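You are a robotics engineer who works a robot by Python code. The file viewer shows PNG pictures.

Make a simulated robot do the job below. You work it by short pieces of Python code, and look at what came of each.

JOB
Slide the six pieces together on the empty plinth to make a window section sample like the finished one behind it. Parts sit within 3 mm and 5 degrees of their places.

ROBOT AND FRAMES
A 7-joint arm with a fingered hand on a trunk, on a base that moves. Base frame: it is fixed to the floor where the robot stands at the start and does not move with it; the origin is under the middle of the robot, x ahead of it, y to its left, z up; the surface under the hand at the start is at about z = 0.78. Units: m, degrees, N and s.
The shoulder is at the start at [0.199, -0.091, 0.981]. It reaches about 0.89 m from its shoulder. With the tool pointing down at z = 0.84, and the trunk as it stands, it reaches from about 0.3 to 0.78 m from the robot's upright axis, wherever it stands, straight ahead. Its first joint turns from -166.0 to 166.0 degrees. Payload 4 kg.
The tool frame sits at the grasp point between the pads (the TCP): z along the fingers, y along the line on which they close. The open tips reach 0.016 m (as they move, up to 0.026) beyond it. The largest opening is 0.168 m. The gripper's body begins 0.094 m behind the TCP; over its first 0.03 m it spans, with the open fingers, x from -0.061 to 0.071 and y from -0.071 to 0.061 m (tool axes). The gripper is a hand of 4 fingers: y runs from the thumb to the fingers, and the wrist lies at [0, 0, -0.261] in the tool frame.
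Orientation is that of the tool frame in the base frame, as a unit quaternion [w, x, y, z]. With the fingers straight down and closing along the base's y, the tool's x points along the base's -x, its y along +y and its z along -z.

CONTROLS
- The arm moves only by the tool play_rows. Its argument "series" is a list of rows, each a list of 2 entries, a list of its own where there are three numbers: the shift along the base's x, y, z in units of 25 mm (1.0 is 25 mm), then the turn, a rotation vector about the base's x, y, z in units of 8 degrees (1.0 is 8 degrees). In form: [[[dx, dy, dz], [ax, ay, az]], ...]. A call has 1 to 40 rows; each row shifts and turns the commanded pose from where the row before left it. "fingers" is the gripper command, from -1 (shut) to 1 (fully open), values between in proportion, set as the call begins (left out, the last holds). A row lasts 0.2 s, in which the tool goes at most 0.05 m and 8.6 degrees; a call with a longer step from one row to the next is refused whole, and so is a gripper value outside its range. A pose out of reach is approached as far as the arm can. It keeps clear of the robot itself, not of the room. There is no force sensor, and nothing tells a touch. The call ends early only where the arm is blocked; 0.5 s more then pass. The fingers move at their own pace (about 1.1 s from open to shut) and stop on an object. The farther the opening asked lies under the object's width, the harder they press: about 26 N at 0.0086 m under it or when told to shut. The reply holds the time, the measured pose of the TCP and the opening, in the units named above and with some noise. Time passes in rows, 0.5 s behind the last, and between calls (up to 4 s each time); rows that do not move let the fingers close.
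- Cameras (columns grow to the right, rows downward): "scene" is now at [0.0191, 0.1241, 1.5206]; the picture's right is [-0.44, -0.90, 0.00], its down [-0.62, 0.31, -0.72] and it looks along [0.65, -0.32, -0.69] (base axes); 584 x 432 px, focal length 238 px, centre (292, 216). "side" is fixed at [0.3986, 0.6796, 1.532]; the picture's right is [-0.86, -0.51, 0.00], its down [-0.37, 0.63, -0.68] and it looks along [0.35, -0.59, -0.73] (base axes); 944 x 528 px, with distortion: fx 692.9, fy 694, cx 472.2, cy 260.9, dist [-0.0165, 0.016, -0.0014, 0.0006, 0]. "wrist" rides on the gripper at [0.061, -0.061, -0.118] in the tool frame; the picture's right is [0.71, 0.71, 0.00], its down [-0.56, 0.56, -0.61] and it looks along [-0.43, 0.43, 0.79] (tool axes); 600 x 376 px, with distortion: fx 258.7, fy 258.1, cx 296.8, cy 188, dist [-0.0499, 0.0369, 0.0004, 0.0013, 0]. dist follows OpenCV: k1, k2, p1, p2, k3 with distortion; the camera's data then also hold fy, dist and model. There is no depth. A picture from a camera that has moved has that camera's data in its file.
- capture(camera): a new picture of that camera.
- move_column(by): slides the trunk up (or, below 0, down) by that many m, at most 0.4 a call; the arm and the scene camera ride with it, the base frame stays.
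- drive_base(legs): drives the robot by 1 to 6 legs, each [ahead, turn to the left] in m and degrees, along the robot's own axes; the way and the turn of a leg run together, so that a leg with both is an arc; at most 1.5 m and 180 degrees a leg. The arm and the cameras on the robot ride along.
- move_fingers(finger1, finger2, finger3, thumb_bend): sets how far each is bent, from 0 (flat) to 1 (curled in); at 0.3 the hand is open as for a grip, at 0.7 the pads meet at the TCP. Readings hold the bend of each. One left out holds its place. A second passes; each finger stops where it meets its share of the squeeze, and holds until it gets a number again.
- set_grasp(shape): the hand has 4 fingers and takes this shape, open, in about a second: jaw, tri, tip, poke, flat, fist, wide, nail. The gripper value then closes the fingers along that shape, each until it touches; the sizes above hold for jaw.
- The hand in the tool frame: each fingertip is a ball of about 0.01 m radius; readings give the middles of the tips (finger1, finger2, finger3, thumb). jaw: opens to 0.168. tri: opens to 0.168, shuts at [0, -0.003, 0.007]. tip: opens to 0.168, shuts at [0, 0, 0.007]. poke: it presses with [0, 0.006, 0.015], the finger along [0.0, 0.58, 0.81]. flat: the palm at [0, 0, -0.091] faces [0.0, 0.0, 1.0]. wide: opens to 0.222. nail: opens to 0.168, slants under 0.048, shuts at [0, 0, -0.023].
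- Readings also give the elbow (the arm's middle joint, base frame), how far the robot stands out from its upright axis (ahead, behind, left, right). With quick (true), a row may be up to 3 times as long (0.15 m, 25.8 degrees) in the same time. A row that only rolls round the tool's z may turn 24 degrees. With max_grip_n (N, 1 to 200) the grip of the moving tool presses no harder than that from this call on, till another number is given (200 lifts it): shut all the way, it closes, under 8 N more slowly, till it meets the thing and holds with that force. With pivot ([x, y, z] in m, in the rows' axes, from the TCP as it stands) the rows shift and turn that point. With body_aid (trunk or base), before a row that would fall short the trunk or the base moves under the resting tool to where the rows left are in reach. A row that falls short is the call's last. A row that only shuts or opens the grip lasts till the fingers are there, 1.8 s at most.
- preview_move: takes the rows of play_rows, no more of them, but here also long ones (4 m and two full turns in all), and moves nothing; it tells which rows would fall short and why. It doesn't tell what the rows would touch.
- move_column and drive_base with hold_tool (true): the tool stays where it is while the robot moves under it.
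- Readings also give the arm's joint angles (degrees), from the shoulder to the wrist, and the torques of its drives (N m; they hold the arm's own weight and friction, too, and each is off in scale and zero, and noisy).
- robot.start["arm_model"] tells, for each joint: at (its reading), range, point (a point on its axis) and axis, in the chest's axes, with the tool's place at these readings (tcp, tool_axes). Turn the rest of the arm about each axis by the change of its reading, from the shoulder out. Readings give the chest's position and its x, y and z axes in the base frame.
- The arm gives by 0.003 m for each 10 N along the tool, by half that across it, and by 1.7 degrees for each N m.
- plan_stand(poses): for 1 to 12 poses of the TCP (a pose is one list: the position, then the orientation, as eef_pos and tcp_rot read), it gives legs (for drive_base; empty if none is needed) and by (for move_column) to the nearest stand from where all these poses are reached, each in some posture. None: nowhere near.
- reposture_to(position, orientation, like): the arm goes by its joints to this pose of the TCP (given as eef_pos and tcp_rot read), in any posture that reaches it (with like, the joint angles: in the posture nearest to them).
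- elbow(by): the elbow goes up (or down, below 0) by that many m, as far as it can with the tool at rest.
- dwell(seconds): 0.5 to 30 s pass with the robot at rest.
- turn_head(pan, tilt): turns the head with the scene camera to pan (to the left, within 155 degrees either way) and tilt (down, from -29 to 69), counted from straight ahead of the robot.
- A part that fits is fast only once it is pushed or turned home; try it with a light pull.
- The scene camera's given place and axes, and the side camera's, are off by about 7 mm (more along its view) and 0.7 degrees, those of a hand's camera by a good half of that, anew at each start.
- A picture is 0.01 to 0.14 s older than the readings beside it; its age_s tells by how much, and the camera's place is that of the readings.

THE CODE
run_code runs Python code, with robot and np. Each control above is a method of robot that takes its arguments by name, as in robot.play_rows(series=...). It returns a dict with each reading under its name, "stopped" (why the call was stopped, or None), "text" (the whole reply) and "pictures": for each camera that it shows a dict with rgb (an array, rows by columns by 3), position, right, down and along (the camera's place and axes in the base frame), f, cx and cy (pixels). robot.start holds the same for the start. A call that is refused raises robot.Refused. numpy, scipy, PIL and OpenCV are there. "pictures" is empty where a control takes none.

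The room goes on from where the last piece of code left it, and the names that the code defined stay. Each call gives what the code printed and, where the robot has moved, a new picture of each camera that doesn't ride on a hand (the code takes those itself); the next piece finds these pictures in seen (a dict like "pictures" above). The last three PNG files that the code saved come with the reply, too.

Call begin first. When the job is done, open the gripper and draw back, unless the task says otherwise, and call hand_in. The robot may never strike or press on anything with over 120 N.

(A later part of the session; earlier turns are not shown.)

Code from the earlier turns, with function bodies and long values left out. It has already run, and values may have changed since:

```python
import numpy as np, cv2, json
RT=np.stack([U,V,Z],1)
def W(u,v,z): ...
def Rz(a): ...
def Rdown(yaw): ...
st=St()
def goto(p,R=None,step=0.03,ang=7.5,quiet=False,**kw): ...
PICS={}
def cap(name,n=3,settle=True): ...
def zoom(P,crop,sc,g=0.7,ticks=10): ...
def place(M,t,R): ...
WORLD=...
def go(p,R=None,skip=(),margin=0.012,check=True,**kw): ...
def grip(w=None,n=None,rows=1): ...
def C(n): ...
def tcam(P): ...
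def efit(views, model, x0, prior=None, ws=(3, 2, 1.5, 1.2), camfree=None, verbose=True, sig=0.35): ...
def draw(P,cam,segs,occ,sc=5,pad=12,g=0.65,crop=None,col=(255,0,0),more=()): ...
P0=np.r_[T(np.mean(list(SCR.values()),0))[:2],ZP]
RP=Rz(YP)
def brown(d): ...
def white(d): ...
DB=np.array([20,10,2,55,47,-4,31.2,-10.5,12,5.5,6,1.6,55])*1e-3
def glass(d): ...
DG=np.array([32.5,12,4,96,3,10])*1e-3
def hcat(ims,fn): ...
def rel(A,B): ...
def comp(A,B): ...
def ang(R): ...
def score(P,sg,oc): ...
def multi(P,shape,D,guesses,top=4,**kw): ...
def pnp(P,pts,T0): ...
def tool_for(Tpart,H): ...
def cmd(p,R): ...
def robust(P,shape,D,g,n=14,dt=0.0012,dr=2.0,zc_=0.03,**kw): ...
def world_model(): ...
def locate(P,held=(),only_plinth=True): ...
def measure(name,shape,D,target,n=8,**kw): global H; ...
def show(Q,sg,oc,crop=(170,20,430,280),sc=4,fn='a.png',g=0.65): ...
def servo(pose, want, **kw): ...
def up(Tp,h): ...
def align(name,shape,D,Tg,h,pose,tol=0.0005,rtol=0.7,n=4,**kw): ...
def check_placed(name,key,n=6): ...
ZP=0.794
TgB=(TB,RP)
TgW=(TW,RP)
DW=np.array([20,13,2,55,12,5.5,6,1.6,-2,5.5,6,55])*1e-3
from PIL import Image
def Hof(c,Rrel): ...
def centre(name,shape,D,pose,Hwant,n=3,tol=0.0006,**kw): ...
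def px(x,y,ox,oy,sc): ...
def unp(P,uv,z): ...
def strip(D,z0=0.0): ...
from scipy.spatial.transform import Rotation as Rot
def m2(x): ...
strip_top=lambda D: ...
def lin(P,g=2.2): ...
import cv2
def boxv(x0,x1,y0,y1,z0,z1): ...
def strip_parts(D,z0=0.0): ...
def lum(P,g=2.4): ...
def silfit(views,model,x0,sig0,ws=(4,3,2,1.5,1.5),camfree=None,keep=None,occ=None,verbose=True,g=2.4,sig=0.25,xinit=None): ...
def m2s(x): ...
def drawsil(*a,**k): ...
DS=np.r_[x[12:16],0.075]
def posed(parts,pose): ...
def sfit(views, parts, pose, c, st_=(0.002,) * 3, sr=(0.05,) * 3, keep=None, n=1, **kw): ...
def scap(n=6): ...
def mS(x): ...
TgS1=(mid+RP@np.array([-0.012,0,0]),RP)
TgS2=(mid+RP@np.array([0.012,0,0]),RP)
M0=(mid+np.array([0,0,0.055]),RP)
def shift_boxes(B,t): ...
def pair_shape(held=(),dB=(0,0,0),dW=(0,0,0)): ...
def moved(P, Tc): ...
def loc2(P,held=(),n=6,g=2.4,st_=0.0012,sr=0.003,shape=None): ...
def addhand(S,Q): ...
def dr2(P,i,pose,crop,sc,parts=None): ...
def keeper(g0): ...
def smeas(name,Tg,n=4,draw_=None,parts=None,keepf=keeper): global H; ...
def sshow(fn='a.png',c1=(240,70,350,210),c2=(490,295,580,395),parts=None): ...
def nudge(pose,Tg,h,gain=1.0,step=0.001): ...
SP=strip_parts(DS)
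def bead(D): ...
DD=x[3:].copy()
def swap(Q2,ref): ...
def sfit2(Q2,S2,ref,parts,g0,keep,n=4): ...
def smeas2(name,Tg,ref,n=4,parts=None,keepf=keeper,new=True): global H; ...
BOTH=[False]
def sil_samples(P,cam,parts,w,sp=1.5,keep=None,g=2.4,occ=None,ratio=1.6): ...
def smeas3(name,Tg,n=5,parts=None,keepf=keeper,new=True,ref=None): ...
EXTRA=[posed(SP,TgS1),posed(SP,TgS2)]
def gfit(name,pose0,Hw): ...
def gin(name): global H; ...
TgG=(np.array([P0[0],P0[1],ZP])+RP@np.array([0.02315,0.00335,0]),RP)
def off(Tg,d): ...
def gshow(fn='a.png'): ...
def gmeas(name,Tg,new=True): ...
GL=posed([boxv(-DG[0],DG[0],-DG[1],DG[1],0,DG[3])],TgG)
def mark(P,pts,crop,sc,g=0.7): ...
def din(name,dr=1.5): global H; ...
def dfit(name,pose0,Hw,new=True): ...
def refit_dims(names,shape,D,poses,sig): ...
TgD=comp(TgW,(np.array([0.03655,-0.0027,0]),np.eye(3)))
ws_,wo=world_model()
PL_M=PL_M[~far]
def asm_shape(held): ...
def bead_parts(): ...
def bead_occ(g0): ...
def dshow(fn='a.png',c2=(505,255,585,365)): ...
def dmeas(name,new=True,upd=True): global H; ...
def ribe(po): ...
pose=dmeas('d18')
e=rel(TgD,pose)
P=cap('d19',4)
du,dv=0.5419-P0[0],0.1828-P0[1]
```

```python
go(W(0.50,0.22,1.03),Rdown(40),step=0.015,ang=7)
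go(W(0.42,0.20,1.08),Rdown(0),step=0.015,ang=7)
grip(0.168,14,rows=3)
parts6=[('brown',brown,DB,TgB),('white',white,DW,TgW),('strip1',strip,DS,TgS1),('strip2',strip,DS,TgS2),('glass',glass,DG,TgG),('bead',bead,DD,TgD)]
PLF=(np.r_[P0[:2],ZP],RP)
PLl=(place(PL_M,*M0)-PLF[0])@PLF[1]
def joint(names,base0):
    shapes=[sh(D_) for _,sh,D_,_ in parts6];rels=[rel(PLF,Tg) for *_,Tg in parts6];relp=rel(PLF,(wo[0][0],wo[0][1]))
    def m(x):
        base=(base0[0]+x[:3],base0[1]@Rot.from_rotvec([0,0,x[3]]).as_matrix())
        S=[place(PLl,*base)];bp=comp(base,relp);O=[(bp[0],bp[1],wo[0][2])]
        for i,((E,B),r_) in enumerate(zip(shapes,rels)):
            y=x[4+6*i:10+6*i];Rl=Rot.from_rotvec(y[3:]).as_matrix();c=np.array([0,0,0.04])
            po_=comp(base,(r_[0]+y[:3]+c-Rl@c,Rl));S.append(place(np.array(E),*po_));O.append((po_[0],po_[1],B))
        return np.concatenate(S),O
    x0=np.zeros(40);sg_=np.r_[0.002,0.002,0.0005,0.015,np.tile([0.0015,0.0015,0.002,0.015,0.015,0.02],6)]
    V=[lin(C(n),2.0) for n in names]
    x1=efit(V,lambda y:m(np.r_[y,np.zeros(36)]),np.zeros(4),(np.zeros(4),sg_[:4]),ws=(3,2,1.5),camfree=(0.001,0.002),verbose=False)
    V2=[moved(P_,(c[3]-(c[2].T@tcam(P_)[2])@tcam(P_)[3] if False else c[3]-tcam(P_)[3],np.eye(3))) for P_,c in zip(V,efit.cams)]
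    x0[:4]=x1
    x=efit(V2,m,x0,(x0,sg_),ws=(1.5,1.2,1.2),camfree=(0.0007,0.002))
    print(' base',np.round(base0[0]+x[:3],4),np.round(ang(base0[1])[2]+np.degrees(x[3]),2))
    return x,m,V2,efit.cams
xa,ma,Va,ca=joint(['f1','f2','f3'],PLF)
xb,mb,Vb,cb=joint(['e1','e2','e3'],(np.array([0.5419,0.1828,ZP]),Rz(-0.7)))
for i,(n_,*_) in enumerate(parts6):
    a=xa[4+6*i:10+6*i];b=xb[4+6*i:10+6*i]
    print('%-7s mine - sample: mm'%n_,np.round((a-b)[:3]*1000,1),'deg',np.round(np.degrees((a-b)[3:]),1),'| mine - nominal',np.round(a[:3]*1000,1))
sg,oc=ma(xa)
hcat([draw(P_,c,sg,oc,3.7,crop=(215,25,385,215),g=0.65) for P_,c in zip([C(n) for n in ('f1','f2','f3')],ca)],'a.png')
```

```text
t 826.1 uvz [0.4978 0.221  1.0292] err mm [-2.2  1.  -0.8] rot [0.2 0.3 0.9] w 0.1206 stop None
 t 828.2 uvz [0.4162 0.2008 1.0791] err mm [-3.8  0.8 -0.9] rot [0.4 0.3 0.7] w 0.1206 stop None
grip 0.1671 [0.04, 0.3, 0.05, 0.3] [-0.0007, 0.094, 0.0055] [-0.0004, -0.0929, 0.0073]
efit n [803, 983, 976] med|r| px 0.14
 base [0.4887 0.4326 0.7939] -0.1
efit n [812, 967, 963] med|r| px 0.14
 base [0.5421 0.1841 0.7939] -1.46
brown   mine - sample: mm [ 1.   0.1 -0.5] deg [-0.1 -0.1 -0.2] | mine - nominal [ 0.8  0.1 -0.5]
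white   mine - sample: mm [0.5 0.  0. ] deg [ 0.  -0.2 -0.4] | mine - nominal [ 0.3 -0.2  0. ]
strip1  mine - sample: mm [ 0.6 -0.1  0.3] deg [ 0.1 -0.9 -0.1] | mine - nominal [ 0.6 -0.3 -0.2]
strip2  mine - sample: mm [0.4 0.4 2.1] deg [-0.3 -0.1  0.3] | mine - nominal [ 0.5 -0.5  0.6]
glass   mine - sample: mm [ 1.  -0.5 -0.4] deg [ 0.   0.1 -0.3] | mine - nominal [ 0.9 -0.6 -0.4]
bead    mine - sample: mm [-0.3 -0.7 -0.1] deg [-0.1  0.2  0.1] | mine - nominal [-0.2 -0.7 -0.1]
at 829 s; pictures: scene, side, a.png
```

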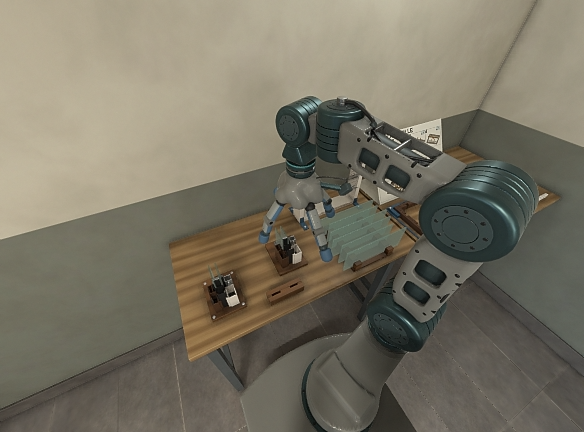

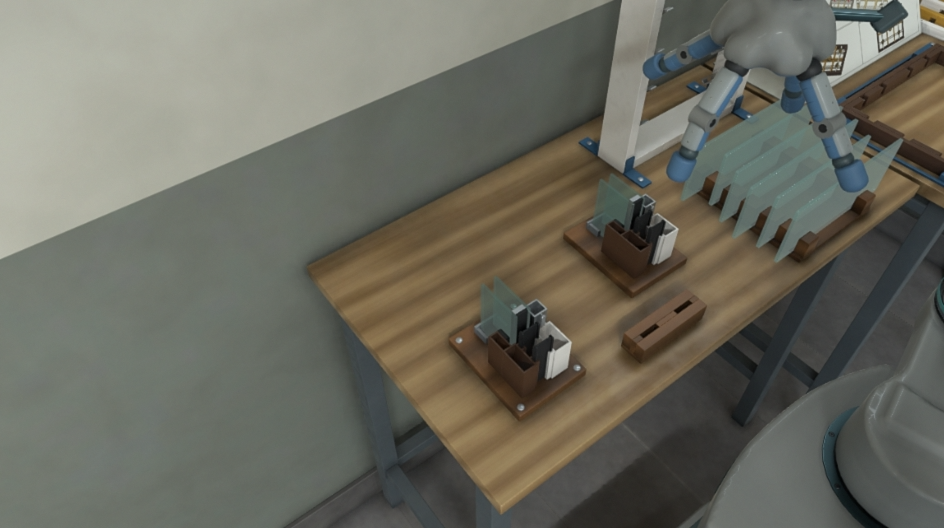

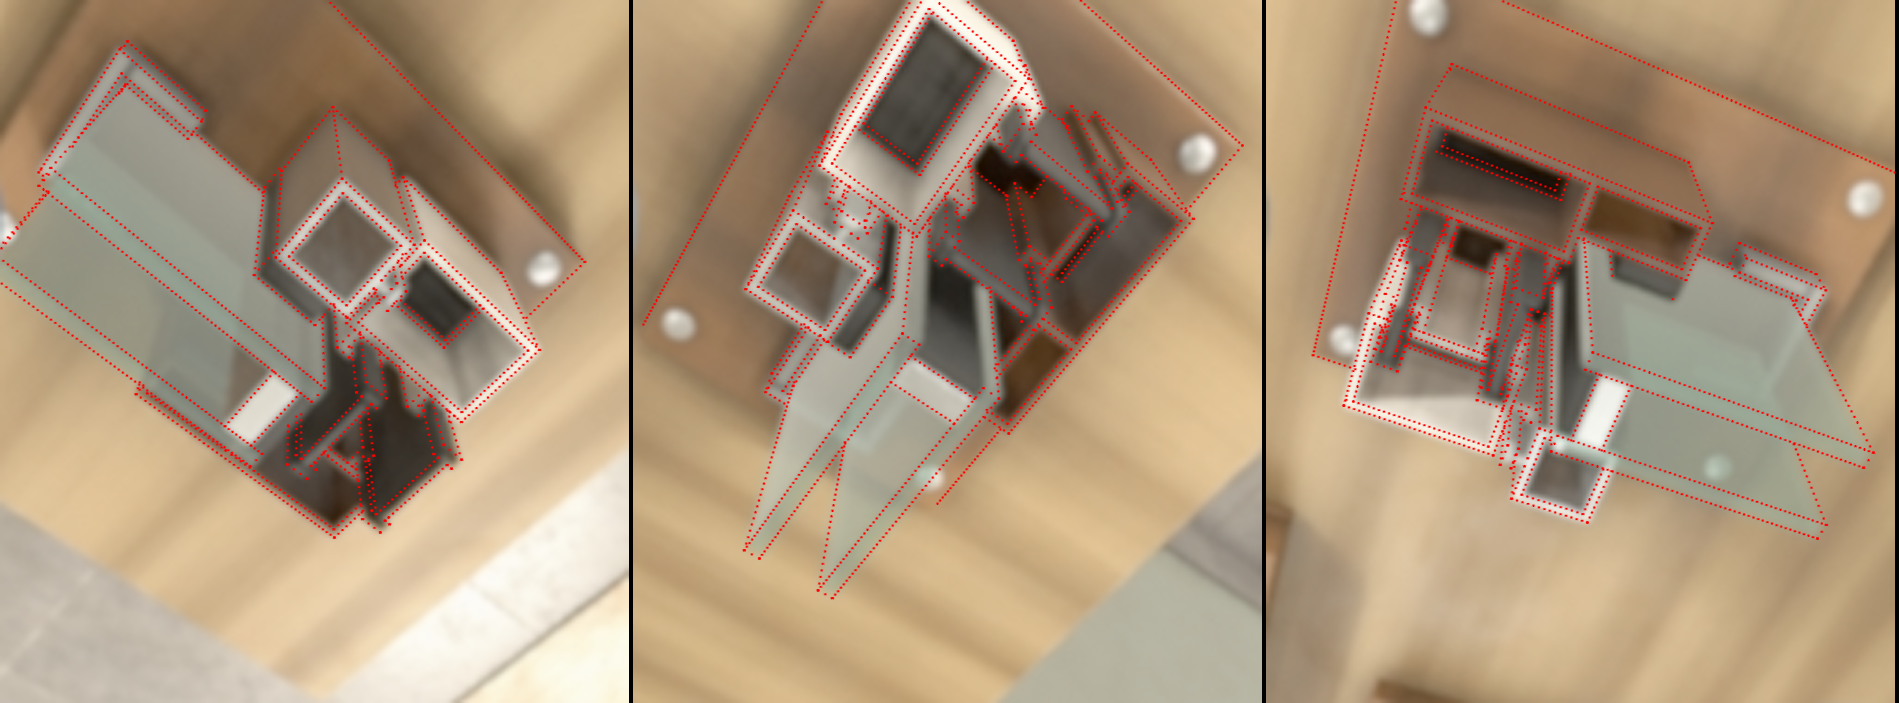

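```python
S=scap(8)
S2=loc2(S,EXTRA+[GL,posed(bead_parts(),TgD)],n=4,g=2.0,st_=0.0005)
BOTH[0]=True
occA=[(Tg[0],Tg[1],sh(D_)[1]) for n_,sh,D_,Tg in parts6 if n_ in('brown','white')]
F=[loc2(C(n),shape=asm_shape(EXTRA+[GL,posed(bead_parts(),TgD)]),n=4,g=2.0) for n in ('f1','f2','f3')]
for Tg_,other in ((TgS1,TgS2),(TgS2,TgS1)):
    oc_=occA+[(other[0],other[1],strip(DS)[1]),(TgG[0],TgG[1],[(-DG[0],DG[0],-DG[1],DG[1],0,DG[3])])]
    po=sfit(F+[S2],SP,Tg_,(0,0,0.075),st_=(0.0006,0.0006,0.003),sr=(0.005,0.005,0.01),n=5,occ=oc_,camfree=0.0002,ws=(2,1.5,1.2),keep=lambda X:X[2]>0.855)
    e=rel(Tg_,po);print(np.round(e[0]*1000,2),ang(e[1]))
s0=robot.start['pictures']['side']['rgb'].astype(np.float32)
dif=np.clip(np.abs(S['m']-s0).max(2)*4,0,255).astype(np.uint8)
Image.fromarray(np.vstack([np.hstack([s0.astype(np.uint8),S['rgb']]),np.hstack([np.dstack([dif]*3),cv2.resize(drawsil(S2,tcam(S2),EXTRA[0]+EXTRA[1],None,crop=(470,300,600,373),sc=7.27),(944,528))])])).save('a.png')
```

```text
loc2 score 107.27870932434516 shift [-0.65 -0.3  -0.  ] [ 0.15  0.04 -0.15]
loc2 score 231.76306733617437 shift [-0.94 -0.54 -0.79] [ 0.12 -0.1   0.05]
loc2 score 313.9365730096314 shift [ 0.74 -0.16 -0.19] [ 0.32 -0.65 -0.19]
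loc2 score 274.37582232103733 shift [0.31 0.98 0.09] [-0.12 -0.04 -0.16]
sfit inl 109 of [35, 37, 25, 29] med 0.09
[-0.34 -0.48  0.04] [-0.1   0.09 -0.22]
sfit inl 114 of [36, 36, 37, 30] med 0.16
[0.48 0.13 0.76] [-0.03 -0.24  0.05]
at 829 s; pictures: a.png
```

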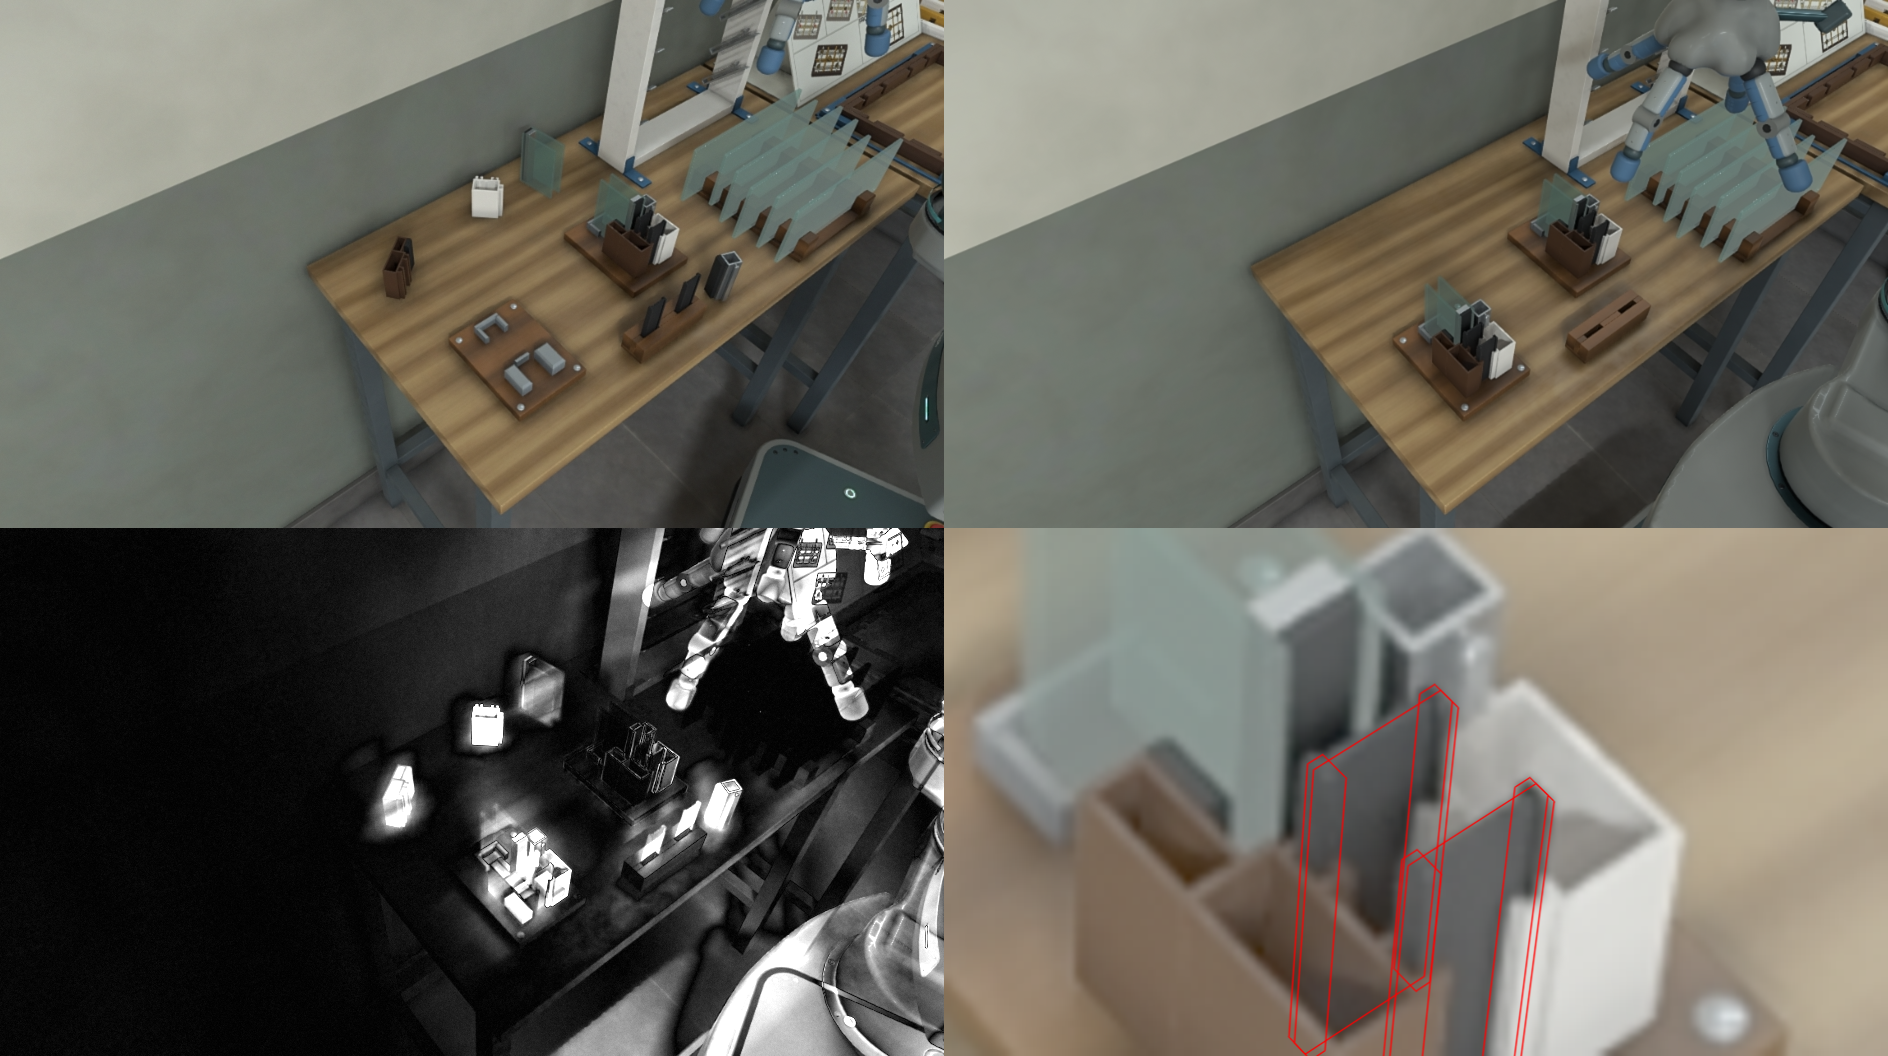

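Request:
hand_in()

```text
Handed in.
```

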